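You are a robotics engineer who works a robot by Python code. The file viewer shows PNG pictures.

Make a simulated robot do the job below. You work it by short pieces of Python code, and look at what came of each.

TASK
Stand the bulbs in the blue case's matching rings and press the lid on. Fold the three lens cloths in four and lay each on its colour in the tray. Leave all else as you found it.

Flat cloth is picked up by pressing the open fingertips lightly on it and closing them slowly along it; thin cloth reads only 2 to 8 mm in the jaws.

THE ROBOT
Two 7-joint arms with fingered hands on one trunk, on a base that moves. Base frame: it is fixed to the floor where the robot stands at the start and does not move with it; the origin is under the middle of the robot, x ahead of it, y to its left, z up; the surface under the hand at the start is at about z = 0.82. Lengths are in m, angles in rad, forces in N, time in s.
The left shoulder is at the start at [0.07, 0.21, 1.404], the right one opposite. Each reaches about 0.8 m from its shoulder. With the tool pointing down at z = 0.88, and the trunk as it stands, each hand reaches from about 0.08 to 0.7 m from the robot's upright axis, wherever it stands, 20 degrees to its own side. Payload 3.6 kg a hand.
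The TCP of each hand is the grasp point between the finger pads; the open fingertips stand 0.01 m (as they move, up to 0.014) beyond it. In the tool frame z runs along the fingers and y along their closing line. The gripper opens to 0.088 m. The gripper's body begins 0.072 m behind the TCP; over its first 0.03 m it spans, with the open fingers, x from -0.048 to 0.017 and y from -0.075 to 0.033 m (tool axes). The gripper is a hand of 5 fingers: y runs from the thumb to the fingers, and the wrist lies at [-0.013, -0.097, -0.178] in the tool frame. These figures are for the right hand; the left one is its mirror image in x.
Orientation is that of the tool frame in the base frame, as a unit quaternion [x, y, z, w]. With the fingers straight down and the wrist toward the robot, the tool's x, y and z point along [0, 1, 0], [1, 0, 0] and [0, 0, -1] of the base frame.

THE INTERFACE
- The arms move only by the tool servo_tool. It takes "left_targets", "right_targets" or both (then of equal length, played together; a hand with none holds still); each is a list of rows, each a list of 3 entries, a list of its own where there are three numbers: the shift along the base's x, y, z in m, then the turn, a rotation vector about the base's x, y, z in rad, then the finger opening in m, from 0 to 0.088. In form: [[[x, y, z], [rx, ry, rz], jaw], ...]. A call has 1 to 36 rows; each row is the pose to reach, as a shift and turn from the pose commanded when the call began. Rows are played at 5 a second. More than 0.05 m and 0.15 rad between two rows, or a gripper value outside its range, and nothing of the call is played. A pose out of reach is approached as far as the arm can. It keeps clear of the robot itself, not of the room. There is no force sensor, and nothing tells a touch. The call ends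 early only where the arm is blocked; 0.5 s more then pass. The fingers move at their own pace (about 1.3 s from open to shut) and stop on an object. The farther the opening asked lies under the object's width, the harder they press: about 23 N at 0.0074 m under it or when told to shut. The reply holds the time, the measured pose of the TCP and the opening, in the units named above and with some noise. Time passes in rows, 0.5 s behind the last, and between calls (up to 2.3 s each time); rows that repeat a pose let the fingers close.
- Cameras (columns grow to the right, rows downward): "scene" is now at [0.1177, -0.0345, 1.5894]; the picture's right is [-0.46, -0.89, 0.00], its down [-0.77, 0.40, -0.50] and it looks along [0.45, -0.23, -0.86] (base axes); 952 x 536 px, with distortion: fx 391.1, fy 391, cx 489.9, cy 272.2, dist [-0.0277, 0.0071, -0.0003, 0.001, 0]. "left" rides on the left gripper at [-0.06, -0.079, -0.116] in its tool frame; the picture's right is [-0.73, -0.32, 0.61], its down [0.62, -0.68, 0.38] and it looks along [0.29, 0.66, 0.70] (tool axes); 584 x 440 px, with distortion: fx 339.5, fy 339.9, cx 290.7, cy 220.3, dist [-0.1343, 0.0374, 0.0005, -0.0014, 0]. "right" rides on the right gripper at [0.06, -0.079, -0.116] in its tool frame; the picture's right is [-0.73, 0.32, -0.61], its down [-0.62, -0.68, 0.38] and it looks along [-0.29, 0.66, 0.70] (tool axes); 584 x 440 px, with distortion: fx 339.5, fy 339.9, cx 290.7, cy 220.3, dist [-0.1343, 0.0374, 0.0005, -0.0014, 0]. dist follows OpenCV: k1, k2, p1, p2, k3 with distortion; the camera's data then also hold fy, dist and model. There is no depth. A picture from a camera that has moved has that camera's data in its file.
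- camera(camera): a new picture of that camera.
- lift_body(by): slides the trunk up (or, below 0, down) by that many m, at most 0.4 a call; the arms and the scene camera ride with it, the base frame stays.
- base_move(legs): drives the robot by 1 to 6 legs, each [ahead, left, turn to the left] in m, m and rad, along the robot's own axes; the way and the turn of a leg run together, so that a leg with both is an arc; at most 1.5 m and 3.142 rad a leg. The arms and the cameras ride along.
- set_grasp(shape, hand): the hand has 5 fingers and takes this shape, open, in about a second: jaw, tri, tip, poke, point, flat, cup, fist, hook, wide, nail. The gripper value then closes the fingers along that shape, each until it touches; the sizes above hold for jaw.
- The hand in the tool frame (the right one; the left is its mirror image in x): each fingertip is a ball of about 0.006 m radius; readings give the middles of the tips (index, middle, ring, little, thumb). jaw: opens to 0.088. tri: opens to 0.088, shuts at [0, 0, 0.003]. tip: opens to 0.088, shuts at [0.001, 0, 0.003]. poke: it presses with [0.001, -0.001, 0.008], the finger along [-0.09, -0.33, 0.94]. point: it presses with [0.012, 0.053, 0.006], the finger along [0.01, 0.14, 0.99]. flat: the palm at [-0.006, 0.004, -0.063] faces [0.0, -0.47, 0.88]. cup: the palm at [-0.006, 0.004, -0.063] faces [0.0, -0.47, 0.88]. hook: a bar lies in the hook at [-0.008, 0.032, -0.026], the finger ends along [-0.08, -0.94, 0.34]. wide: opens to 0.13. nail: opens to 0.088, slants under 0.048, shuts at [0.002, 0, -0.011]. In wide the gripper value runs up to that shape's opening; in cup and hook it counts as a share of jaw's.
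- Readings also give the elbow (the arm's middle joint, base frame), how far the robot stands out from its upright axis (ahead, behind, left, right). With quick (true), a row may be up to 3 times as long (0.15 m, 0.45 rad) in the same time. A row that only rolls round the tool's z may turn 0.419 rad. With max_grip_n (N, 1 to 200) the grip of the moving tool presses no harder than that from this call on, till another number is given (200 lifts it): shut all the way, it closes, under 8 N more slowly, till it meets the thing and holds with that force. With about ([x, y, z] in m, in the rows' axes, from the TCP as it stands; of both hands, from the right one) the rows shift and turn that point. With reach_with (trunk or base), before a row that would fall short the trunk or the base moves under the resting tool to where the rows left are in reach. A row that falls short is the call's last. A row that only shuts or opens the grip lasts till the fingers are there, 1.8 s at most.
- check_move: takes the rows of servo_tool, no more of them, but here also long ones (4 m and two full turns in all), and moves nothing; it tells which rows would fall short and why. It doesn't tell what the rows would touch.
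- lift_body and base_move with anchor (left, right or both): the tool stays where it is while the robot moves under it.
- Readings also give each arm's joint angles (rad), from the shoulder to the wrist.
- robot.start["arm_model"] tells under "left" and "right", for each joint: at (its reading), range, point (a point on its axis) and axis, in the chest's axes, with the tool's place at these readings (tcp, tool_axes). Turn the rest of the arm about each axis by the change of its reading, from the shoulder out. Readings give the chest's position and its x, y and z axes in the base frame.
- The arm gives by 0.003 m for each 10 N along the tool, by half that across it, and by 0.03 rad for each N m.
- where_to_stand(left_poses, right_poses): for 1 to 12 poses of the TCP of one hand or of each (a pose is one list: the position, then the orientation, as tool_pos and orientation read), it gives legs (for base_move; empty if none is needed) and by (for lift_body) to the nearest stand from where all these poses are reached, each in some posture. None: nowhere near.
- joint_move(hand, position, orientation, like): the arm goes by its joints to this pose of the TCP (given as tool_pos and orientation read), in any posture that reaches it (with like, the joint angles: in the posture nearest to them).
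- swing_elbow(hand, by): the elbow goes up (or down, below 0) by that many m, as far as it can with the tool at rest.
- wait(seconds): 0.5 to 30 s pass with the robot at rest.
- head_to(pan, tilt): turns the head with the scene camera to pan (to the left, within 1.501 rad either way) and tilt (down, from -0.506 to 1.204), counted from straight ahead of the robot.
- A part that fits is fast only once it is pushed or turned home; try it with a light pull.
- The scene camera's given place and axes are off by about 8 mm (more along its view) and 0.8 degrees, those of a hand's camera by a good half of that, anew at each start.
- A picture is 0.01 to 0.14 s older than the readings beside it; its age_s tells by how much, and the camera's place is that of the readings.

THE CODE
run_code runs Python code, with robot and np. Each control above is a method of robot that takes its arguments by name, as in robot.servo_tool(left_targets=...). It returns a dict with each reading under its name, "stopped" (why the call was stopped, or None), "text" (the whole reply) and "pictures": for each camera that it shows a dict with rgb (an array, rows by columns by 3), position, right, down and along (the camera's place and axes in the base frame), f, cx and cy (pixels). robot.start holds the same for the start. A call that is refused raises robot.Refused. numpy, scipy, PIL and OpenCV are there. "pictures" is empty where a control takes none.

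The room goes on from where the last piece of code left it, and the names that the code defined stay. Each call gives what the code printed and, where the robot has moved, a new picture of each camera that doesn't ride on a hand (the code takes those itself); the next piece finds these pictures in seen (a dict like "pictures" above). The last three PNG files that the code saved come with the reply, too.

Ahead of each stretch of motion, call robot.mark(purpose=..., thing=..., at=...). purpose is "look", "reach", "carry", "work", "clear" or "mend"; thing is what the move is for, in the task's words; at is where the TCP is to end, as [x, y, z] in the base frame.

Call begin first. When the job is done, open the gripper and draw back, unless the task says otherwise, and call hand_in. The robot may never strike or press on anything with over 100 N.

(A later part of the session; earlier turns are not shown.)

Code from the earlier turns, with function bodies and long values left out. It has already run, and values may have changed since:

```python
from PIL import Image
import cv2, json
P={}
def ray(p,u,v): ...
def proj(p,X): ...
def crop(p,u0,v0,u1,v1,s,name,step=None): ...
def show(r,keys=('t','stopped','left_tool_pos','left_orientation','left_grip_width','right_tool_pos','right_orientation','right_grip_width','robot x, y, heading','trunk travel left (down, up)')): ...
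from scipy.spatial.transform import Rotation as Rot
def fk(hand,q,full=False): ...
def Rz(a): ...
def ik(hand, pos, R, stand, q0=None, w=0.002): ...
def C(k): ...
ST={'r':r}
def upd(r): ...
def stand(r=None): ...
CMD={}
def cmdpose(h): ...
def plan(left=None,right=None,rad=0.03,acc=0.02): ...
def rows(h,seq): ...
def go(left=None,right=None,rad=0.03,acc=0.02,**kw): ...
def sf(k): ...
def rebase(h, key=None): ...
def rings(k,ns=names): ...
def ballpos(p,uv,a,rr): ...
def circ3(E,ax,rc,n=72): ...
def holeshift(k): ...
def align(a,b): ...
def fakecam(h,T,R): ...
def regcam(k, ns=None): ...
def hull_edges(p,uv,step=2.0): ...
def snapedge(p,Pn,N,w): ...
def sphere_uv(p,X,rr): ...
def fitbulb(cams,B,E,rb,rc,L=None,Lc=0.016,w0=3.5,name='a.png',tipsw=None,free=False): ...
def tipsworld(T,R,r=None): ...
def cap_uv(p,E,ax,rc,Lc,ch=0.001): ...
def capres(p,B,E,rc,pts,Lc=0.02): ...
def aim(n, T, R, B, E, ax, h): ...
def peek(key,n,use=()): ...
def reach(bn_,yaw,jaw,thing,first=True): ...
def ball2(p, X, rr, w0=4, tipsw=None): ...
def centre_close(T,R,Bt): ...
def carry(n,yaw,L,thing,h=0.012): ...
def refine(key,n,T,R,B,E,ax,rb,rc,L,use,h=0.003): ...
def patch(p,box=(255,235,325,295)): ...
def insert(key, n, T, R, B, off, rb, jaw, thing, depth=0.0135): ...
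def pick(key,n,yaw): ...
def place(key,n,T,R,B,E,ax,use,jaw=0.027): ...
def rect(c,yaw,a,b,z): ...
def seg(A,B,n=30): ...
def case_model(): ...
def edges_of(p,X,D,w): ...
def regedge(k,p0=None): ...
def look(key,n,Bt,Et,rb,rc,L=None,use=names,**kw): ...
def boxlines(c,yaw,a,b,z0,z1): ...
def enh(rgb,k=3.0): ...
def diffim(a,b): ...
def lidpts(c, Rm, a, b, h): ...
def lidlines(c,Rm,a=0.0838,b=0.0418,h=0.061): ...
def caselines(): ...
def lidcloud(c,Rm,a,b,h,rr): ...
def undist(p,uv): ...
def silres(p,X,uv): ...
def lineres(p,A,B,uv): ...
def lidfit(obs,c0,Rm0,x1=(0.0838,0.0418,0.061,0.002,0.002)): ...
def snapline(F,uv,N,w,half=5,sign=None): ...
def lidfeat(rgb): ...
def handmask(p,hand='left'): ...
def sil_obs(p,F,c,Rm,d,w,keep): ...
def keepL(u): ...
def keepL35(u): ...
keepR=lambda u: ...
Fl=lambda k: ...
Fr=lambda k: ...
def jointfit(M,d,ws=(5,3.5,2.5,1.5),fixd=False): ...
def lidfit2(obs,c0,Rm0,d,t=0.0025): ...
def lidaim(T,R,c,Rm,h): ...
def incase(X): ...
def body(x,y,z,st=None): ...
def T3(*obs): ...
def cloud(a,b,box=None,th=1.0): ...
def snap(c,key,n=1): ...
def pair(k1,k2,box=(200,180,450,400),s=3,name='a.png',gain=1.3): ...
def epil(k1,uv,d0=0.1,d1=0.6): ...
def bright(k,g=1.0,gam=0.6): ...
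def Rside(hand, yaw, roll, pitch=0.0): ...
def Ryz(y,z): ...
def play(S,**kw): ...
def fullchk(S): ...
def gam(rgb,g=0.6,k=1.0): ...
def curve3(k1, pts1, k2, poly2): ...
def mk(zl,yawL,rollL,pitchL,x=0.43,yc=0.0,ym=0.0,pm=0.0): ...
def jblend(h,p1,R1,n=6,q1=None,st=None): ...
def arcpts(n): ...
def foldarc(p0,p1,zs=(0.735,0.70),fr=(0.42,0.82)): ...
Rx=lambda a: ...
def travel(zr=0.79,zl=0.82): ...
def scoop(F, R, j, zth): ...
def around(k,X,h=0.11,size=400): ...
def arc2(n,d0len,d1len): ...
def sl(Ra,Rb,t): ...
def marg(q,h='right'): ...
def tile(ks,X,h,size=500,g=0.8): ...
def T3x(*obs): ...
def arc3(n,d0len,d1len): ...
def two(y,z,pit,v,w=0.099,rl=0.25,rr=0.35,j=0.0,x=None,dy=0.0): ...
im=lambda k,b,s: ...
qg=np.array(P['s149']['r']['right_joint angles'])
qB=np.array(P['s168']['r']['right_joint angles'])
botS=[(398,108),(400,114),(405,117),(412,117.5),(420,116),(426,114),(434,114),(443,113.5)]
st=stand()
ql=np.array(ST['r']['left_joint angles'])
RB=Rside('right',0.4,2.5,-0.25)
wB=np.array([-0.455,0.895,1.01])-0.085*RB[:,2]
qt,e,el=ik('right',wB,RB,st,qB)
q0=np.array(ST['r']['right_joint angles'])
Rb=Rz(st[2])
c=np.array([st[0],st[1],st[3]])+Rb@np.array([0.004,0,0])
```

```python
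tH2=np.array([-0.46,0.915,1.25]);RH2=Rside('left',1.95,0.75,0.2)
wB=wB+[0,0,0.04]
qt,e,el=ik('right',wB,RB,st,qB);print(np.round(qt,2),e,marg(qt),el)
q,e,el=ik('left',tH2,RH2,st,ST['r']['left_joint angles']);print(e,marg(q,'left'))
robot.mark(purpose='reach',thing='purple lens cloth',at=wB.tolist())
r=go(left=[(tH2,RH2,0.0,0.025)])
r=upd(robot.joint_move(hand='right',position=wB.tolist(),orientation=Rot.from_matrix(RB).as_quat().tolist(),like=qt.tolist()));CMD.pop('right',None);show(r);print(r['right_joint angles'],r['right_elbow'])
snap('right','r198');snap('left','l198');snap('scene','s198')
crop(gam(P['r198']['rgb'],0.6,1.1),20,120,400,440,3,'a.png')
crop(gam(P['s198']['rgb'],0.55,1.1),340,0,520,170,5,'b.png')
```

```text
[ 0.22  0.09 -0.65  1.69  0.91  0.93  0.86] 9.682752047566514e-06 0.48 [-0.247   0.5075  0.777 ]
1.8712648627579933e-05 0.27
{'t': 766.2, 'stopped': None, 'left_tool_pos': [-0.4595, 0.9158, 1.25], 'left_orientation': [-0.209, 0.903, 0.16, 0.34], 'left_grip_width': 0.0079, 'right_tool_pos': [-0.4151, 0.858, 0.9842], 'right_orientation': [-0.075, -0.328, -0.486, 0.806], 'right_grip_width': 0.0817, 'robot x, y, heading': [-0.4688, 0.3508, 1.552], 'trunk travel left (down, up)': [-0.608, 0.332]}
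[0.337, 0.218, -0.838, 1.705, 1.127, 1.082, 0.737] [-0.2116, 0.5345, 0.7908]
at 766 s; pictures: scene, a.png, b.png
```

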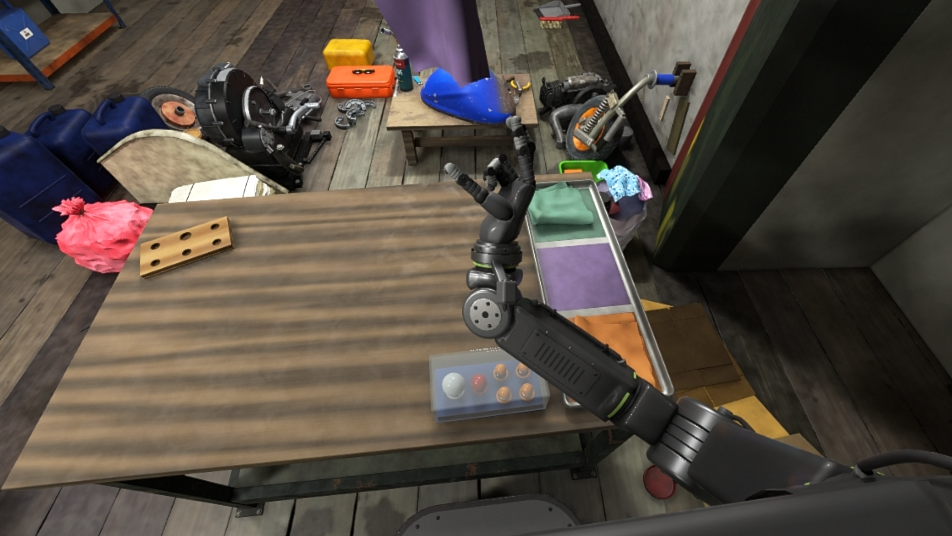

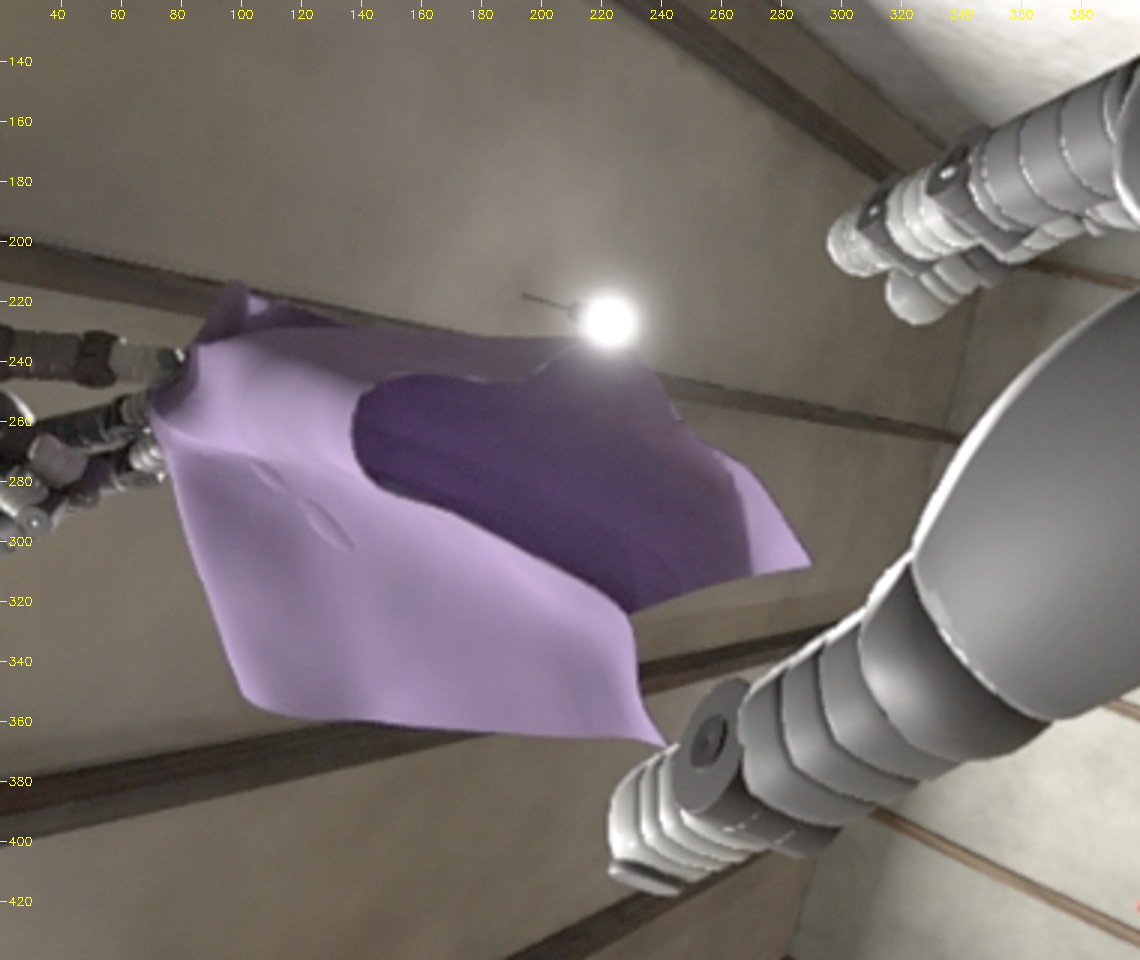

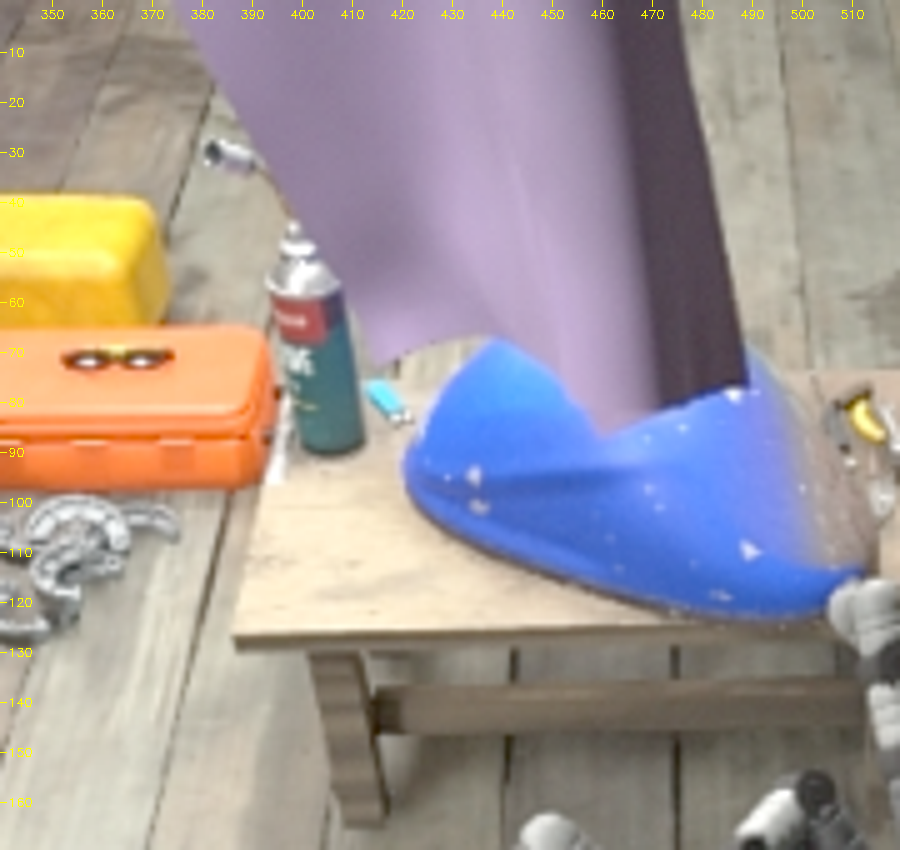

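```python
snap('right','r199');snap('scene','s199')
print(np.abs(P['r199']['rgb'].astype(int)-P['r198']['rgb']).mean())
print('A',T3(('r199',241,368),('s199',414,72)),'B',T3(('r199',290,308),('s199',460,87)))
botS=[(414,72),(422,69.5),(430,68),(439,67),(448,72),(455,81),(460,87),(470,82),(480,78),(489,77),(488,68)]
U=[(241,368),(232,350),(229,324),(220,315),(195,303),(170,289),(148,282),(139,270),(137,260),(142,250),(160,244),(190,247),(205,238),(220,232),(235,240),(247,262),(268,275),(280,290),(290,308)]
im2=P['s199']['rgb'].copy()
im2=cv2.resize(gam(im2,0.55,1.1)[30:120,400:510],None,fx=9,fy=9,interpolation=cv2.INTER_CUBIC)
for i,uv in enumerate(U[::2]):
    o,d=ray(C('r199'),*uv);L=np.linspace(0.16,0.34,50);q=proj(C('s199'),o+L[:,None]*d)
    pts=((q-[400,30]+0.5)*9).astype(np.int32);cv2.polylines(im2,[pts],False,(255,255,0),1)
    k=[j for j in range(50) if 10<pts[j,0]<960 and 10<pts[j,1]<790]
    if k: cv2.putText(im2,str(2*i),tuple(int(a) for a in pts[k[0]]),0,0.6,(255,0,0),2)
Image.fromarray(im2).save('a.png')
crop(gam(P['r199']['rgb'],0.6,1.1),120,210,310,390,6,'b.png')
```

```text
7.6885766915732665
A (array([-0.4861,  0.9338,  1.0367]), np.float64(0.9)) B (array([-0.4351,  0.9317,  1.0157]), np.float64(1.8))
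at 766 s; pictures: a.png, b.png
```

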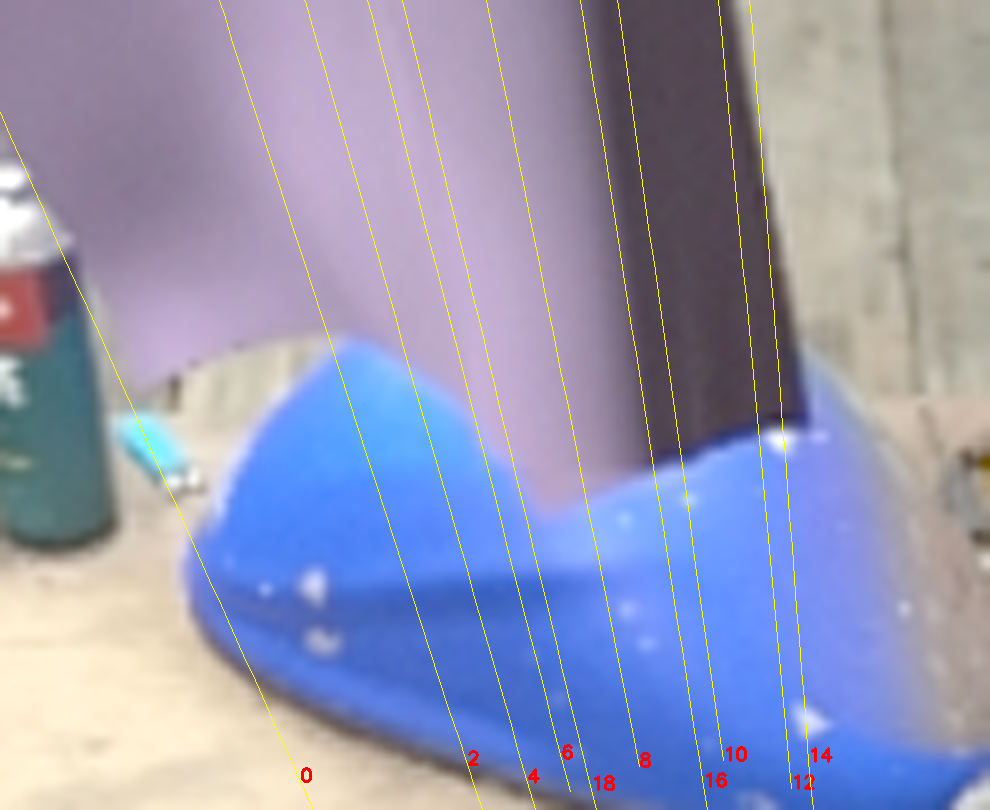

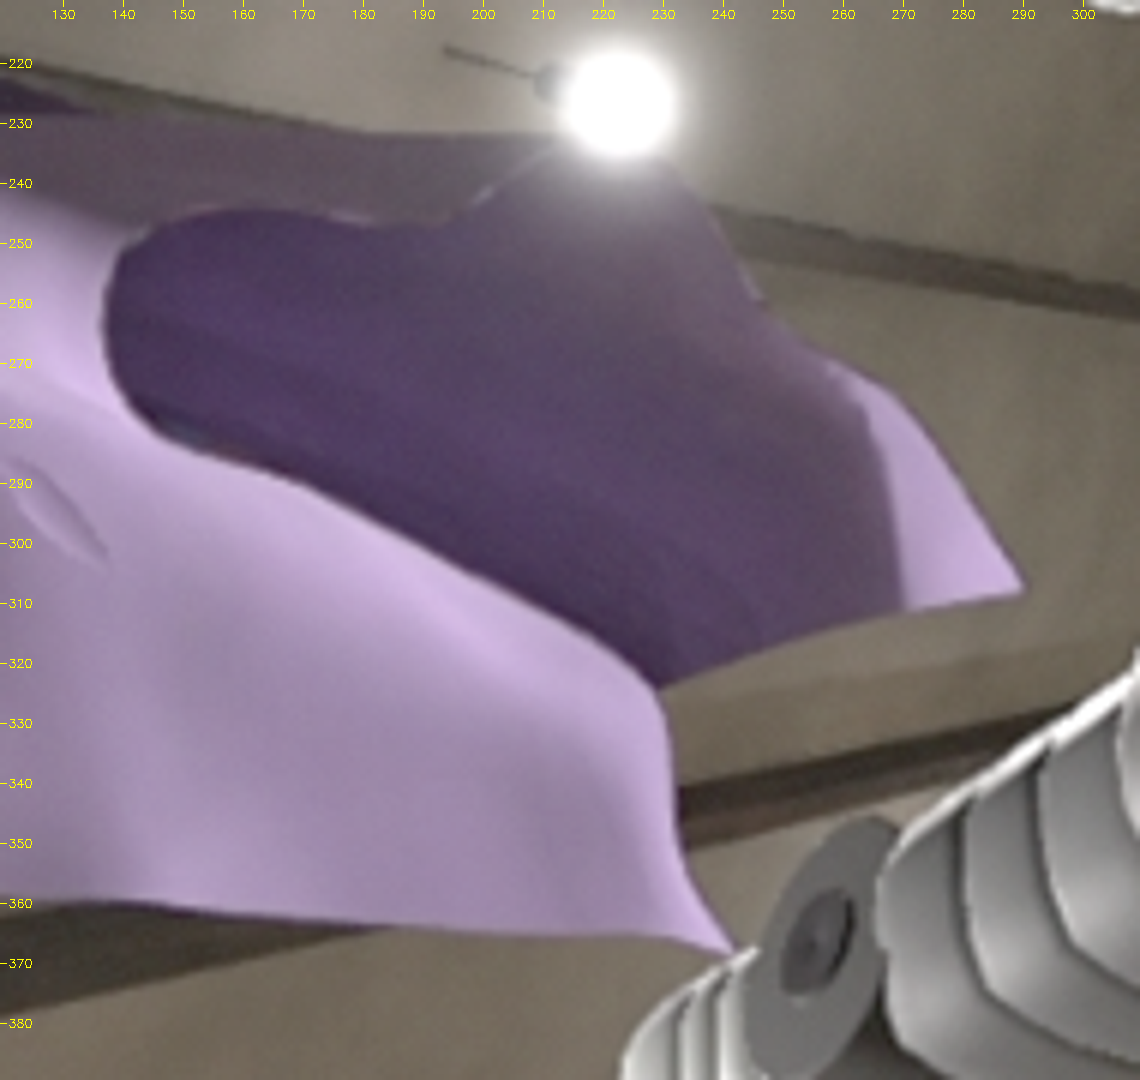

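```python
Pp=np.array(ST['r']['left_tool_pos']);A3=np.array([-0.4861,0.9338,1.0367]);B3=np.array([-0.4351,0.9317,1.0157])
U=np.array([(241,368),(232,350),(231,337),(229,324),(220,316),(195,303),(170,290),(148,282),(139,273),(137,260),(142,250),(160,244),(175,245.5),(192,247),(205,238),(220,231),(233,239),(247,262),(268,275),(280,291),(290,308)],float)
R_=[ray(C('r199'),*u) for u in U];s=np.linspace(0,0.233,len(U));Lc=0.1926;sA=0.0965
for it in range(30):
    X=[]
    for (o,d),si in zip(R_,s):
        r2=Lc**2+(si-sA)**2;b=d@(o-Pp);cc=(o-Pp)@(o-Pp)-r2;X.append(o+d*(-b-np.sqrt(max(b*b-cc,0))))
    X=np.array(X);sl_=np.r_[0,np.cumsum(np.linalg.norm(np.diff(X,axis=0),axis=1))];s=0.5*s+0.5*sl_*0.233/sl_[-1]
print(sl_[-1])
for u,x,si in zip(U,X,s): print(u,np.round(x,3),round(si,3),np.round(proj(C('s199'),x[None])[0]))
EdgeU=X;sU=s
```

```text
0.2382440732659258
[241. 368.] [-0.487  0.935  1.037] 0.0 [413.  71.]
[232. 350.] [-0.476  0.924  1.042] 0.016 [422.  71.]
[231. 337.] [-0.468  0.922  1.045] 0.025 [429.  69.]
[229. 324.] [-0.46   0.918  1.047] 0.034 [436.  68.]
[220. 316.] [-0.455  0.91   1.05 ] 0.043 [440.  69.]
[195. 303.] [-0.45   0.89   1.057] 0.064 [445.  72.]
[170. 290.] [-0.446  0.872  1.062] 0.083 [450.  75.]
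[148. 282.] [-0.445  0.859  1.067] 0.097 [453.  78.]
[139. 273.] [-0.441  0.853  1.069] 0.104 [457.  78.]
[137. 260.] [-0.435  0.849  1.07 ] 0.111 [463.  78.]
[142. 250.] [-0.429  0.85   1.07 ] 0.117 [469.  77.]
[160. 244.] [-0.423  0.858  1.067] 0.127 [474.  76.]
[175.  245.5] [-0.421  0.865  1.064] 0.135 [476.  75.]
[192. 247.] [-0.419  0.874  1.06 ] 0.145 [477.  74.]
[205. 238.] [-0.412  0.88   1.058] 0.154 [483.  73.]
[220. 231.] [-0.405  0.887  1.055] 0.165 [489.  71.]
[233. 239.] [-0.406  0.896  1.05 ] 0.174 [486.  72.]
[247. 262.] [-0.417  0.904  1.04 ] 0.19 [476.  78.]
[268. 275.] [-0.421  0.918  1.031] 0.207 [472.  80.]
[280. 291.] [-0.428  0.926  1.023] 0.22 [465.  83.]
[290. 308.] [-0.436  0.932  1.016] 0.233 [458.  87.]
at 766 s; pictures: none, as the robot has not moved
```

```python
tB=np.array([-0.4295,0.897,1.070])
for yaw,rl,pit in ((0.1,2.5,-0.05),(0.15,2.5,-0.1),(0.15,2.4,-0.05),(0.2,2.5,-0.1)):
    R=Rside('right',yaw,rl,pit);q,e,el=ik('right',tB,R,st,ST['r']['right_joint angles']);print(yaw,rl,pit,round(e,4),marg(q),np.round(q,2))
RB2=Rside('right',0.15,2.48,-0.1)
print(np.round((EdgeU[[0,3,4,5,6,9,14,15,16,17,20]]-tB)@RB2,3))
S=plan(right=[(tB-RB2[:,2]*0.05,RB2,0.08,0.03),(tB,RB2,0.08,0.015)])
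r=robot.check_move(right_targets=rows('right',S['right']));print(len(S['right']),r['text'][:200])
if r['text'].startswith('every row'):
    robot.mark(purpose='reach',thing='purple lens cloth',at=tB.tolist())
    r=play(S);show(r)
    snap('right','r200');snap('scene','s200')
    crop(gam(P['r200']['rgb'],0.6,1.1),100,140,420,440,3,'a.png')
    crop(gam(P['s200']['rgb'],0.55,1.1),380,0,540,150,6,'b.png')
```

```text
0.1 2.5 -0.05 0.0 0.19 [ 0.47 -0.21 -0.63  1.52  1.06  1.18  0.38]
0.15 2.5 -0.1 0.0 0.26 [ 0.46 -0.14 -0.65  1.58  1.1   1.12  0.4 ]
0.15 2.4 -0.05 0.0 0.24 [ 0.44 -0.16 -0.66  1.64  1.21  1.12  0.24]
0.2 2.5 -0.1 0.0 0.28 [ 0.45 -0.12 -0.66  1.6   1.13  1.09  0.42]
[[-0.056 -0.051  0.008]
 [-0.034 -0.027  0.001]
 [-0.025 -0.024 -0.003]
 [-0.005 -0.023 -0.011]
 [ 0.013 -0.022 -0.017]
 [ 0.037 -0.015 -0.027]
 [ 0.008  0.013 -0.023]
 [ 0.001  0.021 -0.022]
 [-0.008  0.021 -0.021]
 [-0.022  0.011 -0.022]
 [-0.062 -0.004 -0.021]]
9 every row is in reach
right fingertips at the last pose, as now bent (base frame): [[-0.385, 0.903, 1.08], [-0.385, 0.914, 1.072], [-0.43, 0.884, 1.019], [-0.431, 0.888, 1.01], [-0.479, 0.888, 1.068]]
{'t': 768.5, 'stopped': None, 'left_tool_pos': [-0.4587, 0.9182, 1.2496], 'left_orientation': [-0.209, 0.903, 0.16, 0.34], 'left_grip_width': 0.0079, 'right_tool_pos': [-0.4306, 0.897, 1.0698], 'right_orientation': [-0.176, -0.275, -0.606, 0.725], 'right_grip_width': 0.0833, 'robot x, y, heading': [-0.4688, 0.3508, 1.552], 'trunk travel left (down, up)': [-0.608, 0.332]}
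at 769 s; pictures: scene, a.png, b.png
```

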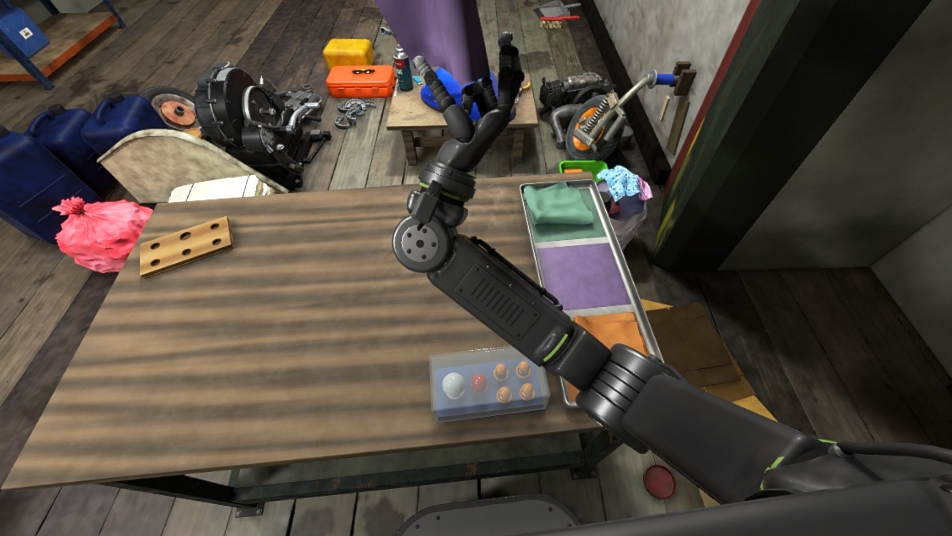

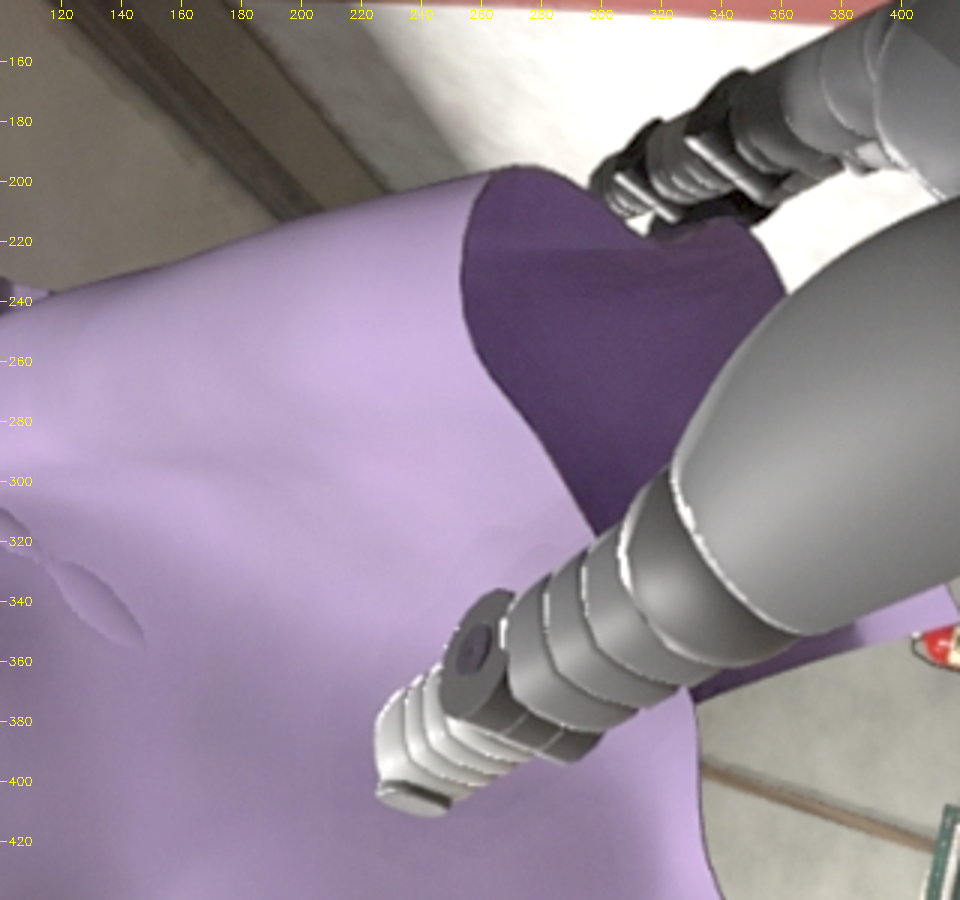

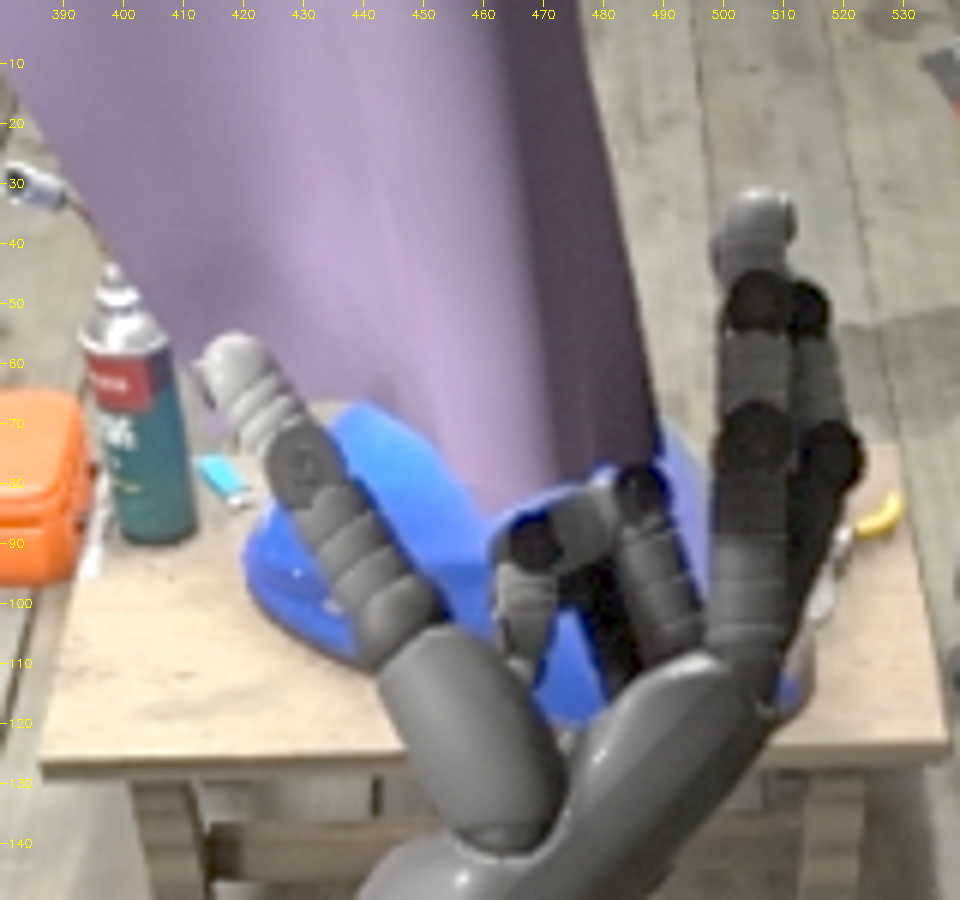

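```python
print(np.round(proj(C('r200'),EdgeU[5:16])).tolist())
tB2=tB+RB2@np.array([-0.007,0,0.004])
r=play({'right':[((tB+tB2)/2,RB2,0.07),(tB2,RB2,0.058),(tB2,RB2,0.045),(tB2,RB2,0.032),(tB2,RB2,0.02),(tB2,RB2,0.008),(tB2,RB2,0.0),(tB2,RB2,0.0)]},max_grip_n=14);show(r)
snap('right','r201');snap('scene','s201')
crop(gam(P['r201']['rgb'],0.6,1.1),100,140,420,440,3,'a.png')
crop(gam(P['s201']['rgb'],0.55,1.1),380,0,540,150,6,'b.png')
```

```text
[[302.0, 327.0], [278.0, 294.0], [255.0, 269.0], [246.0, 248.0], [247.0, 225.0], [255.0, 211.0], [277.0, 212.0], [294.0, 222.0], [312.0, 232.0], [325.0, 225.0], [339.0, 222.0]]
{'t': 772.5, 'stopped': None, 'left_tool_pos': [-0.4586, 0.918, 1.2497], 'left_orientation': [-0.209, 0.903, 0.16, 0.34], 'left_grip_width': 0.0079, 'right_tool_pos': [-0.4324, 0.9048, 1.0692], 'right_orientation': [-0.177, -0.276, -0.605, 0.725], 'right_grip_width': 0.009, 'robot x, y, heading': [-0.4688, 0.3508, 1.552], 'trunk travel left (down, up)': [-0.608, 0.332]}
at 773 s; pictures: scene, a.png, b.png
```

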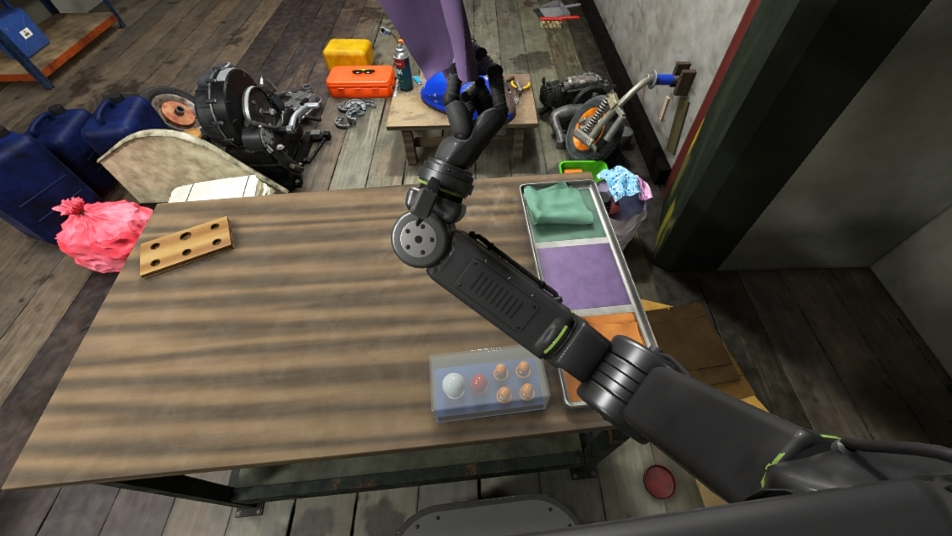

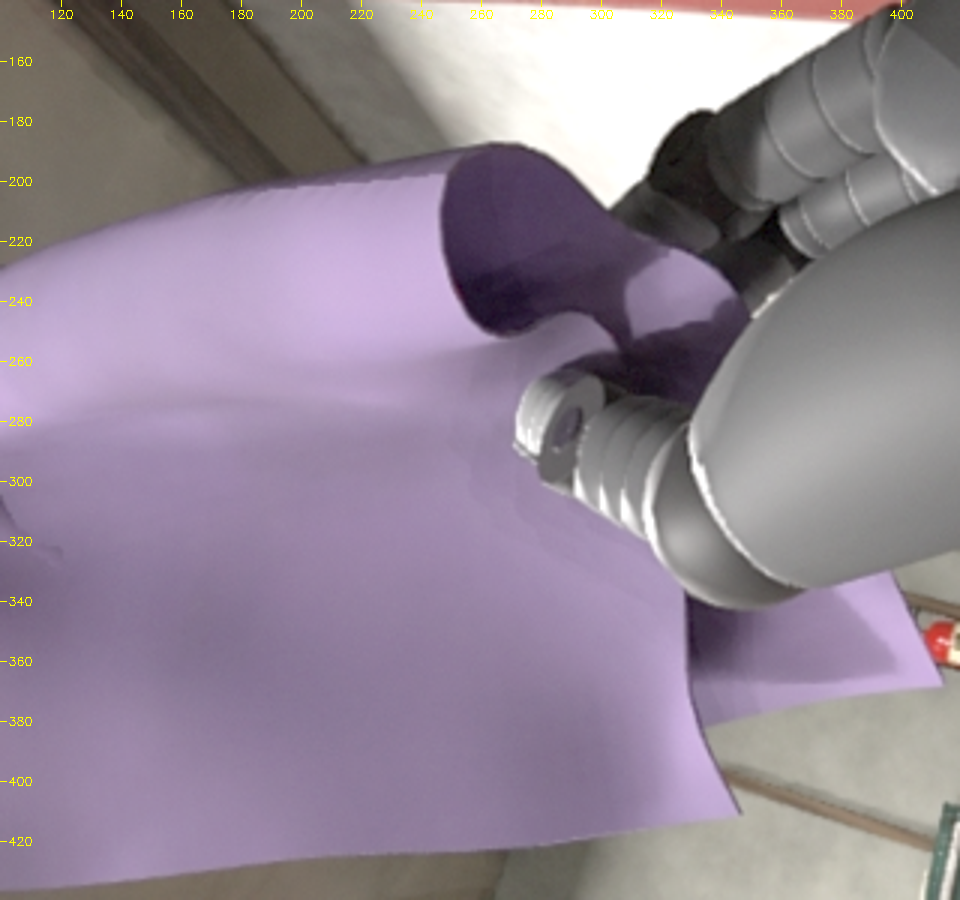

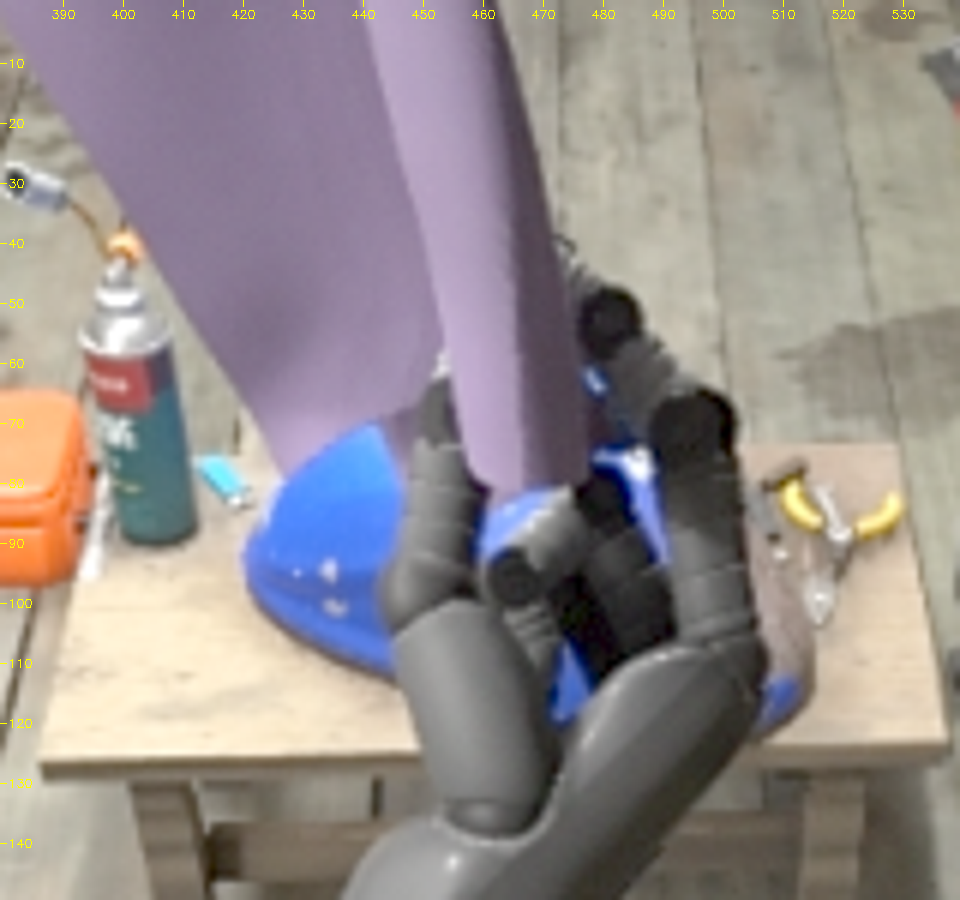

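```python
pR0=cmdpose('right')[0].copy();pL0=cmdpose('left')[0].copy();RL0=cmdpose('left')[1].copy()
dt0=RB2.T@(pL0-pR0);print(dt0,np.linalg.norm(dt0))
n=10;WL=[];WR=[]
q1=np.array(ST['r']['right_joint angles']);q2=np.array(ST['r']['left_joint angles'])
RL1=Rside('left',1.35,0.9,0.1)
for t in np.linspace(0,1,n+1)[1:]:
    R=Rside('right',0.15+1.6*min(1,1.25*t),2.48+(0.25-2.48)*t,-0.1+0.2*t)
    pR=pR0*(1-t)+np.array([-0.385,0.885,1.0])*t+np.array([0.045,-0.02,0.03])*np.sin(np.pi*t)
    d=dt0/np.linalg.norm(dt0)*(1-t)+np.array([0.62,0,0.78])*t;d*=(0.181-0.008*t)/np.linalg.norm(d)
    pL=pR+R@d;Rl=sl(RL0,RL1,t)
    q1,e1,el1=ik('right',pR,R,st,q1);q2,e2,el2=ik('left',pL,Rl,st,q2)
    print(np.round(pR,3),np.round(pL,3),np.round(q1[4:],1),round(e1,4),marg(q1),np.round(el1,2),'|',round(e2,4),marg(q2,'left'))
    WL.append((pL,Rl,0.0,0.04));WR.append((pR,R,0.0,0.04))
S=plan(left=WL,right=WR)
r=robot.check_move(left_targets=rows('left',S['left'][:36]),right_targets=rows('right',S['right'][:36]));print(len(S['left']),r['text'][:400])
```

```text
[ 0.0999 -0.0118  0.1537] 0.18373555729193178
[-0.413  0.897  1.071] [-0.451  0.938  1.242] [1.6 0.9 0. ] 0.0 0.42 [-0.27  0.56  0.8 ] | 0.0 0.32
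[-0.395  0.889  1.073] [-0.456  0.954  1.229] [ 2.2  0.9 -0.4] 0.0 0.34 [-0.22  0.55  0.8 ] | 0.0 0.37
[-0.381  0.883  1.072] [-0.471  0.96   1.206] [ 2.7  1.  -0.5] 0.0001 0.12 [-0.12  0.58  0.85] | 0.0 0.41
[-0.37   0.878  1.07 ] [-0.492  0.953  1.175] [2.9 1.1 0.8] 0.0035 0.0 [-0.06  0.6   1.22] | 0.0 0.45
[-0.363  0.875  1.064] [-0.513  0.936  1.136] [2.9 0.6 0.6] 0.0085 0.0 [-0.03  0.56  1.21] | 0.0 0.5
[-0.361  0.874  1.056] [-0.529  0.91   1.092] [2.9 0.2 0.4] 0.0145 0.0 [-0.02  0.56  1.22] | 0.0 0.54
[-0.362  0.875  1.045] [-0.538  0.881  1.043] [ 1.4 -0.8  1.4] 0.0 0.46 [-0.    0.59  1.07] | 0.0 0.42
[-0.368  0.877  1.031] [-0.536  0.853  0.993] [ 1.6 -0.8  1.1] 0.0 0.57 [-0.02  0.61  1.09] | 0.0 0.32
[-0.376  0.881  1.016] [-0.532  0.862  0.943] [ 1.4 -0.9  1.2] 0.0 0.49 [-0.03  0.62  1.12] | 0.0 0.41
[-0.385  0.885  1.   ] [-0.523  0.874  0.896] [ 1.3 -1.   1.2] 0.0 0.42 [-0.06  0.64  1.15] | 0.0 0.53
26 right hand would fall short: row 10, 11, 12, 13, 14, 15, 16, 17, 18, 19, 20, 21, 22, 23, 24, 25, 26 (row 10: joint 5 at its end (1 is at the shoulder); short by 0.002 m and 0.052 rad; another posture of the arm reaches the last pose; with reach_with the robot looks for a place from which the rows are in reach)
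left fingertips at the last pose, as now bent (base frame): [[-0.514, 0.884, 0.9], [-0.5
at 773 s; pictures: scene
```

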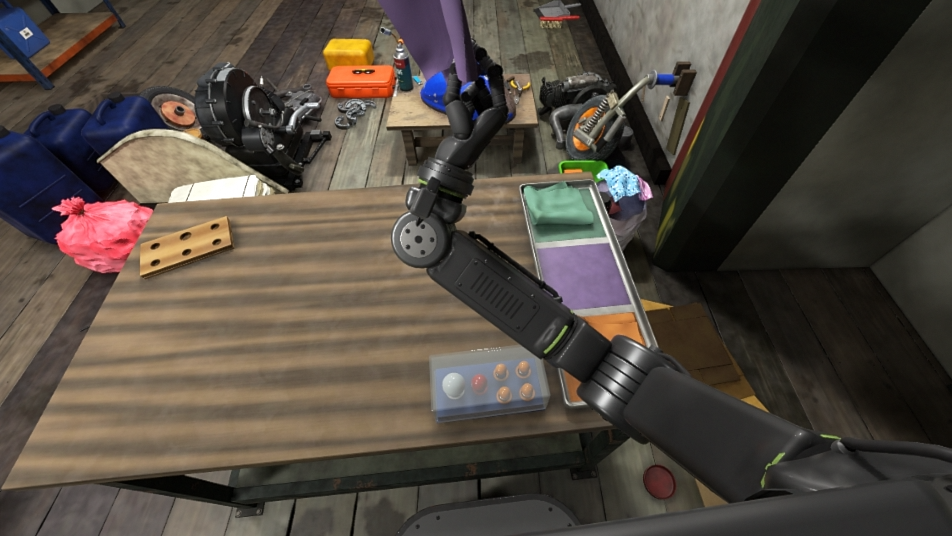

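```python
keys=[(0.15,2.48,-0.1,pR0),(0.6,2.46,-0.2,(-0.425,0.90,1.07)),(1.05,2.42,-0.25,(-0.415,0.895,1.07)),(1.4,2.3,-0.25,(-0.40,0.89,1.07)),(1.55,2.0,-0.2,(-0.38,0.885,1.07)),(1.62,1.65,-0.1,(-0.365,0.88,1.065)),(1.68,1.3,0.0,(-0.36,0.88,1.055)),(1.72,0.95,0.05,(-0.365,0.88,1.04)),(1.76,0.6,0.1,(-0.375,0.883,1.02)),(1.8,0.25,0.1,(-0.385,0.885,1.0))]
WL=[];WR=[];q1=np.array(ST['r']['right_joint angles']);q2=np.array(ST['r']['left_joint angles'])
for i,(y_,r_,p_,pR) in enumerate(keys[1:]):
    t=(i+1)/(len(keys)-1);pR=np.array(pR);R=Rside('right',y_,r_,p_)
    d=dt0/np.linalg.norm(dt0)*(1-t)+np.array([0.62,0,0.78])*t
    w=R@d/np.linalg.norm(d)
    if i<5: w[1]=w[1]*0.5+0.08; w/=np.linalg.norm(w)
    pL=pR+w*(0.181-0.008*t);Rl=sl(RL0,RL1,t)
    q1,e1,el1=ik('right',pR,R,st,q1);q2,e2,el2=ik('left',pL,Rl,st,q2)
    print(np.round(pR,3),np.round(pL,3),np.round(q1[4:],1),round(e1,4),marg(q1),np.round(el1,2),'|',round(e2,4),marg(q2,'left'))
    WL.append((pL,Rl,0.0,0.04));WR.append((pR,R,0.0,0.04))
S=plan(left=WL,right=WR)
r=robot.check_move(left_targets=rows('left',S['left'][:36]),right_targets=rows('right',S['right'][:36]));print(len(S['left']),r['text'][:400])
```

```text
[-0.425  0.9    1.07 ] [-0.466  0.909  1.245] [1.4 0.8 0.6] 0.0 0.58 [-0.22  0.58  0.81] | 0.0 0.3
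[-0.415  0.895  1.07 ] [-0.453  0.894  1.245] [1.2 0.5 1.3] 0.0 0.69 [-0.14  0.58  0.84] | 0.0 0.32
[-0.4   0.89  1.07] [-0.444  0.886  1.243] [1.1 0.6 1.9] 0.0 0.74 [-0.06  0.61  0.93] | 0.0 0.35
[-0.38   0.885  1.07 ] [-0.467  0.883  1.225] [1.  0.6 2.2] 0.0 0.71 [-0.02  0.61  1.02] | 0.0 0.39
[-0.365  0.88   1.065] [-0.498  0.881  1.181] [0.7 0.4 2.5] 0.0 0.54 [0.   0.58 1.09] | 0.0 0.45
[-0.36   0.88   1.055] [-0.522  0.858  1.118] [0.5 0.3 2.6] 0.0001 0.21 [-0.01  0.57  1.17] | 0.0 0.42
[-0.365  0.88   1.04 ] [-0.538  0.858  1.045] [0.2 0.2 2.9] 0.0001 0.0 [-0.05  0.57  1.23] | 0.0 0.36
[-0.375  0.883  1.02 ] [-0.54   0.864  0.967] [-0.1  0.1  3. ] 0.0303 0.0 [-0.07  0.59  1.25] | 0.0 0.4
[-0.385  0.885  1.   ] [-0.522  0.867  0.896] [-0.3  0.3  3. ] 0.0623 0.0 [-0.11  0.61  1.26] | 0.0 0.5
32 right hand would fall short: row 26, 27, 28, 29, 30, 31, 32 (row 26: joint 3, 7 at its end (1 is at the shoulder); short by 0.002 m and 0.07 rad; another posture of the arm reaches the last pose; with reach_with the robot looks for a place from which the rows are in reach)
left fingertips at the last pose, as now bent (base frame): [[-0.513, 0.877, 0.9], [-0.523, 0.877, 0.889], [-0.578, 0.871, 0.9
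at 773 s; pictures: scene
```

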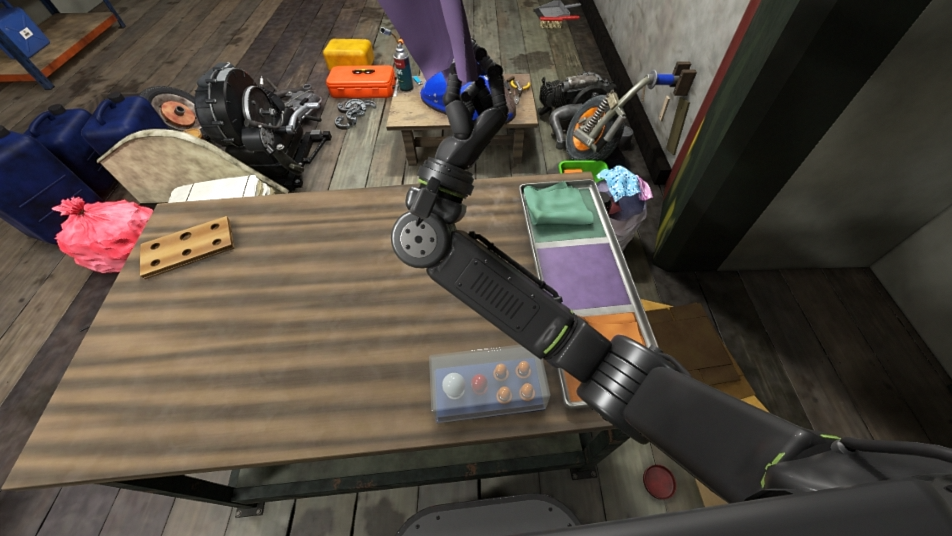

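```python
def swingpath(dy,dp):
    ks=[(0.5,2.42,-0.15,(-0.425,0.90,1.07)),(0.85,2.32,-0.18,(-0.415,0.895,1.07)),(1.15+dy/2,2.15,-0.18+dp/2,(-0.40,0.89,1.07)),(1.35+dy,1.9,-0.12+dp,(-0.38,0.885,1.07)),(1.47+dy,1.6,-0.05+dp,(-0.365,0.88,1.065)),(1.57+dy,1.28,0.02+dp,(-0.36,0.88,1.055)),(1.65+dy/2,0.95,0.08+dp/2,(-0.365,0.88,1.04)),(1.73,0.6,0.1,(-0.375,0.883,1.02)),(1.8,0.25,0.1,(-0.385,0.885,1.0))]
    WL=[];WR=[];q1=np.array(ST['r']['right_joint angles']);log=[]
    for i,(y_,r_,p_,pR) in enumerate(ks):
        t=(i+1)/len(ks);pR=np.array(pR);R=Rside('right',y_,r_,p_)
        d=dt0/np.linalg.norm(dt0)*(1-t)+np.array([0.62,0,0.78])*t
        w=R@d/np.linalg.norm(d)
        if i<5: w[1]=w[1]*0.6+0.05; w/=np.linalg.norm(w)
        pL=pR+w*(0.181-0.008*t)
        q1,e1,el1=ik('right',pR,R,st,q1);log.append(np.round(q1[4:],1).tolist())
        WL.append((pL,sl(RL0,RL1,t),0.0,0.04));WR.append((pR,R,0.0,0.04))
    return plan(left=WL,right=WR),log
for dp in (-0.2,-0.1,0,0.1,0.2,0.3):
    S,log=swingpath(0,dp)
    r=robot.check_move(left_targets=rows('left',S['left'][:36]),right_targets=rows('right',S['right'][:36]));print(dp,len(S['left']),r['text'].split('\n')[0][:160],log[2:7])
```

```text
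-0.2 30 right hand would fall short: row 24, 25, 26, 27, 28, 29, 30 (row 24: joint 3, 7 at its end (1 is at the shoulder); short by 0.006 m and 0.122 rad; another postu [[1.3, 0.2, 1.4], [1.0, 0.4, 2.1], [0.7, 0.4, 2.5], [0.4, 0.4, 2.8], [0.1, 0.2, 3.0]]
-0.1 29 every row is in reach [[1.2, 0.0, 1.3], [1.6, -0.5, 1.0], [1.6, -0.7, 1.1], [1.7, -0.7, 1.1], [1.6, -0.7, 1.2]]
0 29 every row is in reach [[1.8, 0.4, 0.9], [1.8, 0.2, 1.2], [1.4, -0.5, 1.3], [1.5, -0.6, 1.3], [1.4, -0.7, 1.3]]
0.1 28 right hand would fall short: row 22, 23, 24, 25, 26 (row 22: joint 3, 5 at its end (1 is at the shoulder); short by 0.006 m and 0.122 rad; another posture of th [[2.0, 0.5, 0.8], [2.2, 0.5, 0.9], [2.3, 0.3, 0.9], [2.4, 0.1, 0.9], [1.3, -0.7, 1.4]]
0.2 28 right hand would fall short: row 21, 22, 23, 24, 25, 26, 27, 28 (row 21: joint 3, 5 at its end (1 is at the shoulder); short by 0.005 m and 0.122 rad; another p [[2.1, 0.6, 0.7], [2.4, 0.6, 0.8], [2.6, 0.4, 0.6], [2.7, 0.3, 0.6], [2.9, 0.1, 0.3]]
0.3 29 right hand would fall short: row 20, 21, 22, 23, 24, 25, 26, 27, 28, 29 (row 20: joint 3, 5 at its end (1 is at the shoulder); short by 0.002 m and 0.052 rad; a [[2.2, 0.6, 0.6], [2.5, 0.7, 0.6], [2.7, 0.6, 0.5], [2.9, 0.5, 0.4], [2.9, 0.2, 0.2]]
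at 773 s; pictures: scene
```

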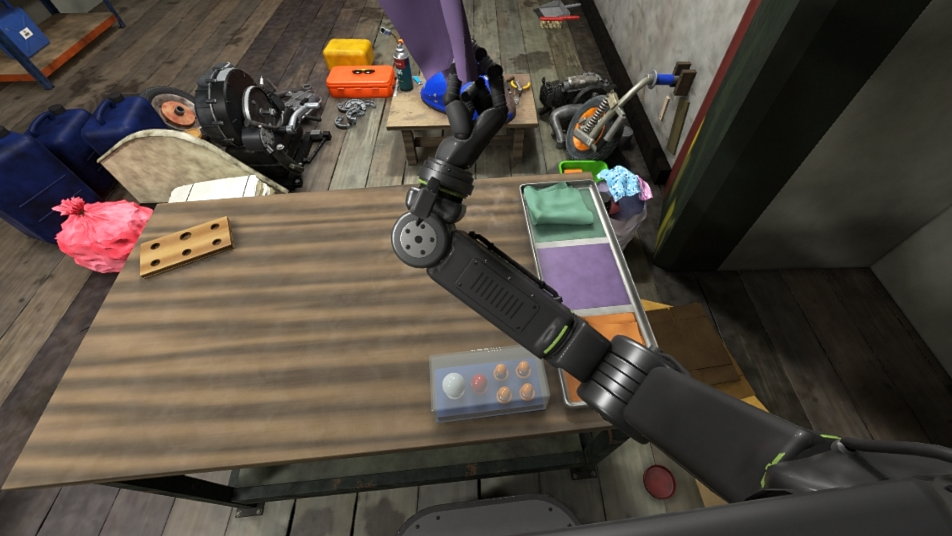

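```python
S,log=swingpath(0,-0.05)
r=robot.check_move(left_targets=rows('left',S['left'][:36]),right_targets=rows('right',S['right'][:36]));print(r['text'].split('\n')[0])
if r['text'].startswith('every row'):
    robot.mark(purpose='work',thing='purple lens cloth',at=[-0.385,0.885,1.0])
    r=play(S);show(r);print(r['right_joint angles'])
    snap('right','r202');snap('left','l202');snap('scene','s202')
    Image.fromarray(np.hstack([gam(P['l202']['rgb'],0.7,1.0),gam(P['r202']['rgb'],0.7,1.0)])).save('a.png')
    crop(gam(P['s202']['rgb'],0.6,1.1),340,80,560,280,5,'b.png')
```

```text
every row is in reach
{'t': 779.7, 'stopped': None, 'left_tool_pos': [-0.5224, 0.8673, 0.8956], 'left_orientation': [0.077, 0.896, -0.005, 0.438], 'left_grip_width': 0.0079, 'right_tool_pos': [-0.3859, 0.8841, 0.9996], 'right_orientation': [-0.109, 0.985, 0.037, -0.132], 'right_grip_width': 0.0071, 'robot x, y, heading': [-0.4688, 0.3508, 1.552], 'trunk travel left (down, up)': [-0.608, 0.332]}
[1.583, 0.777, -1.286, 1.969, 1.192, -1.225, 1.08]
at 780 s; pictures: scene, a.png, b.png
```

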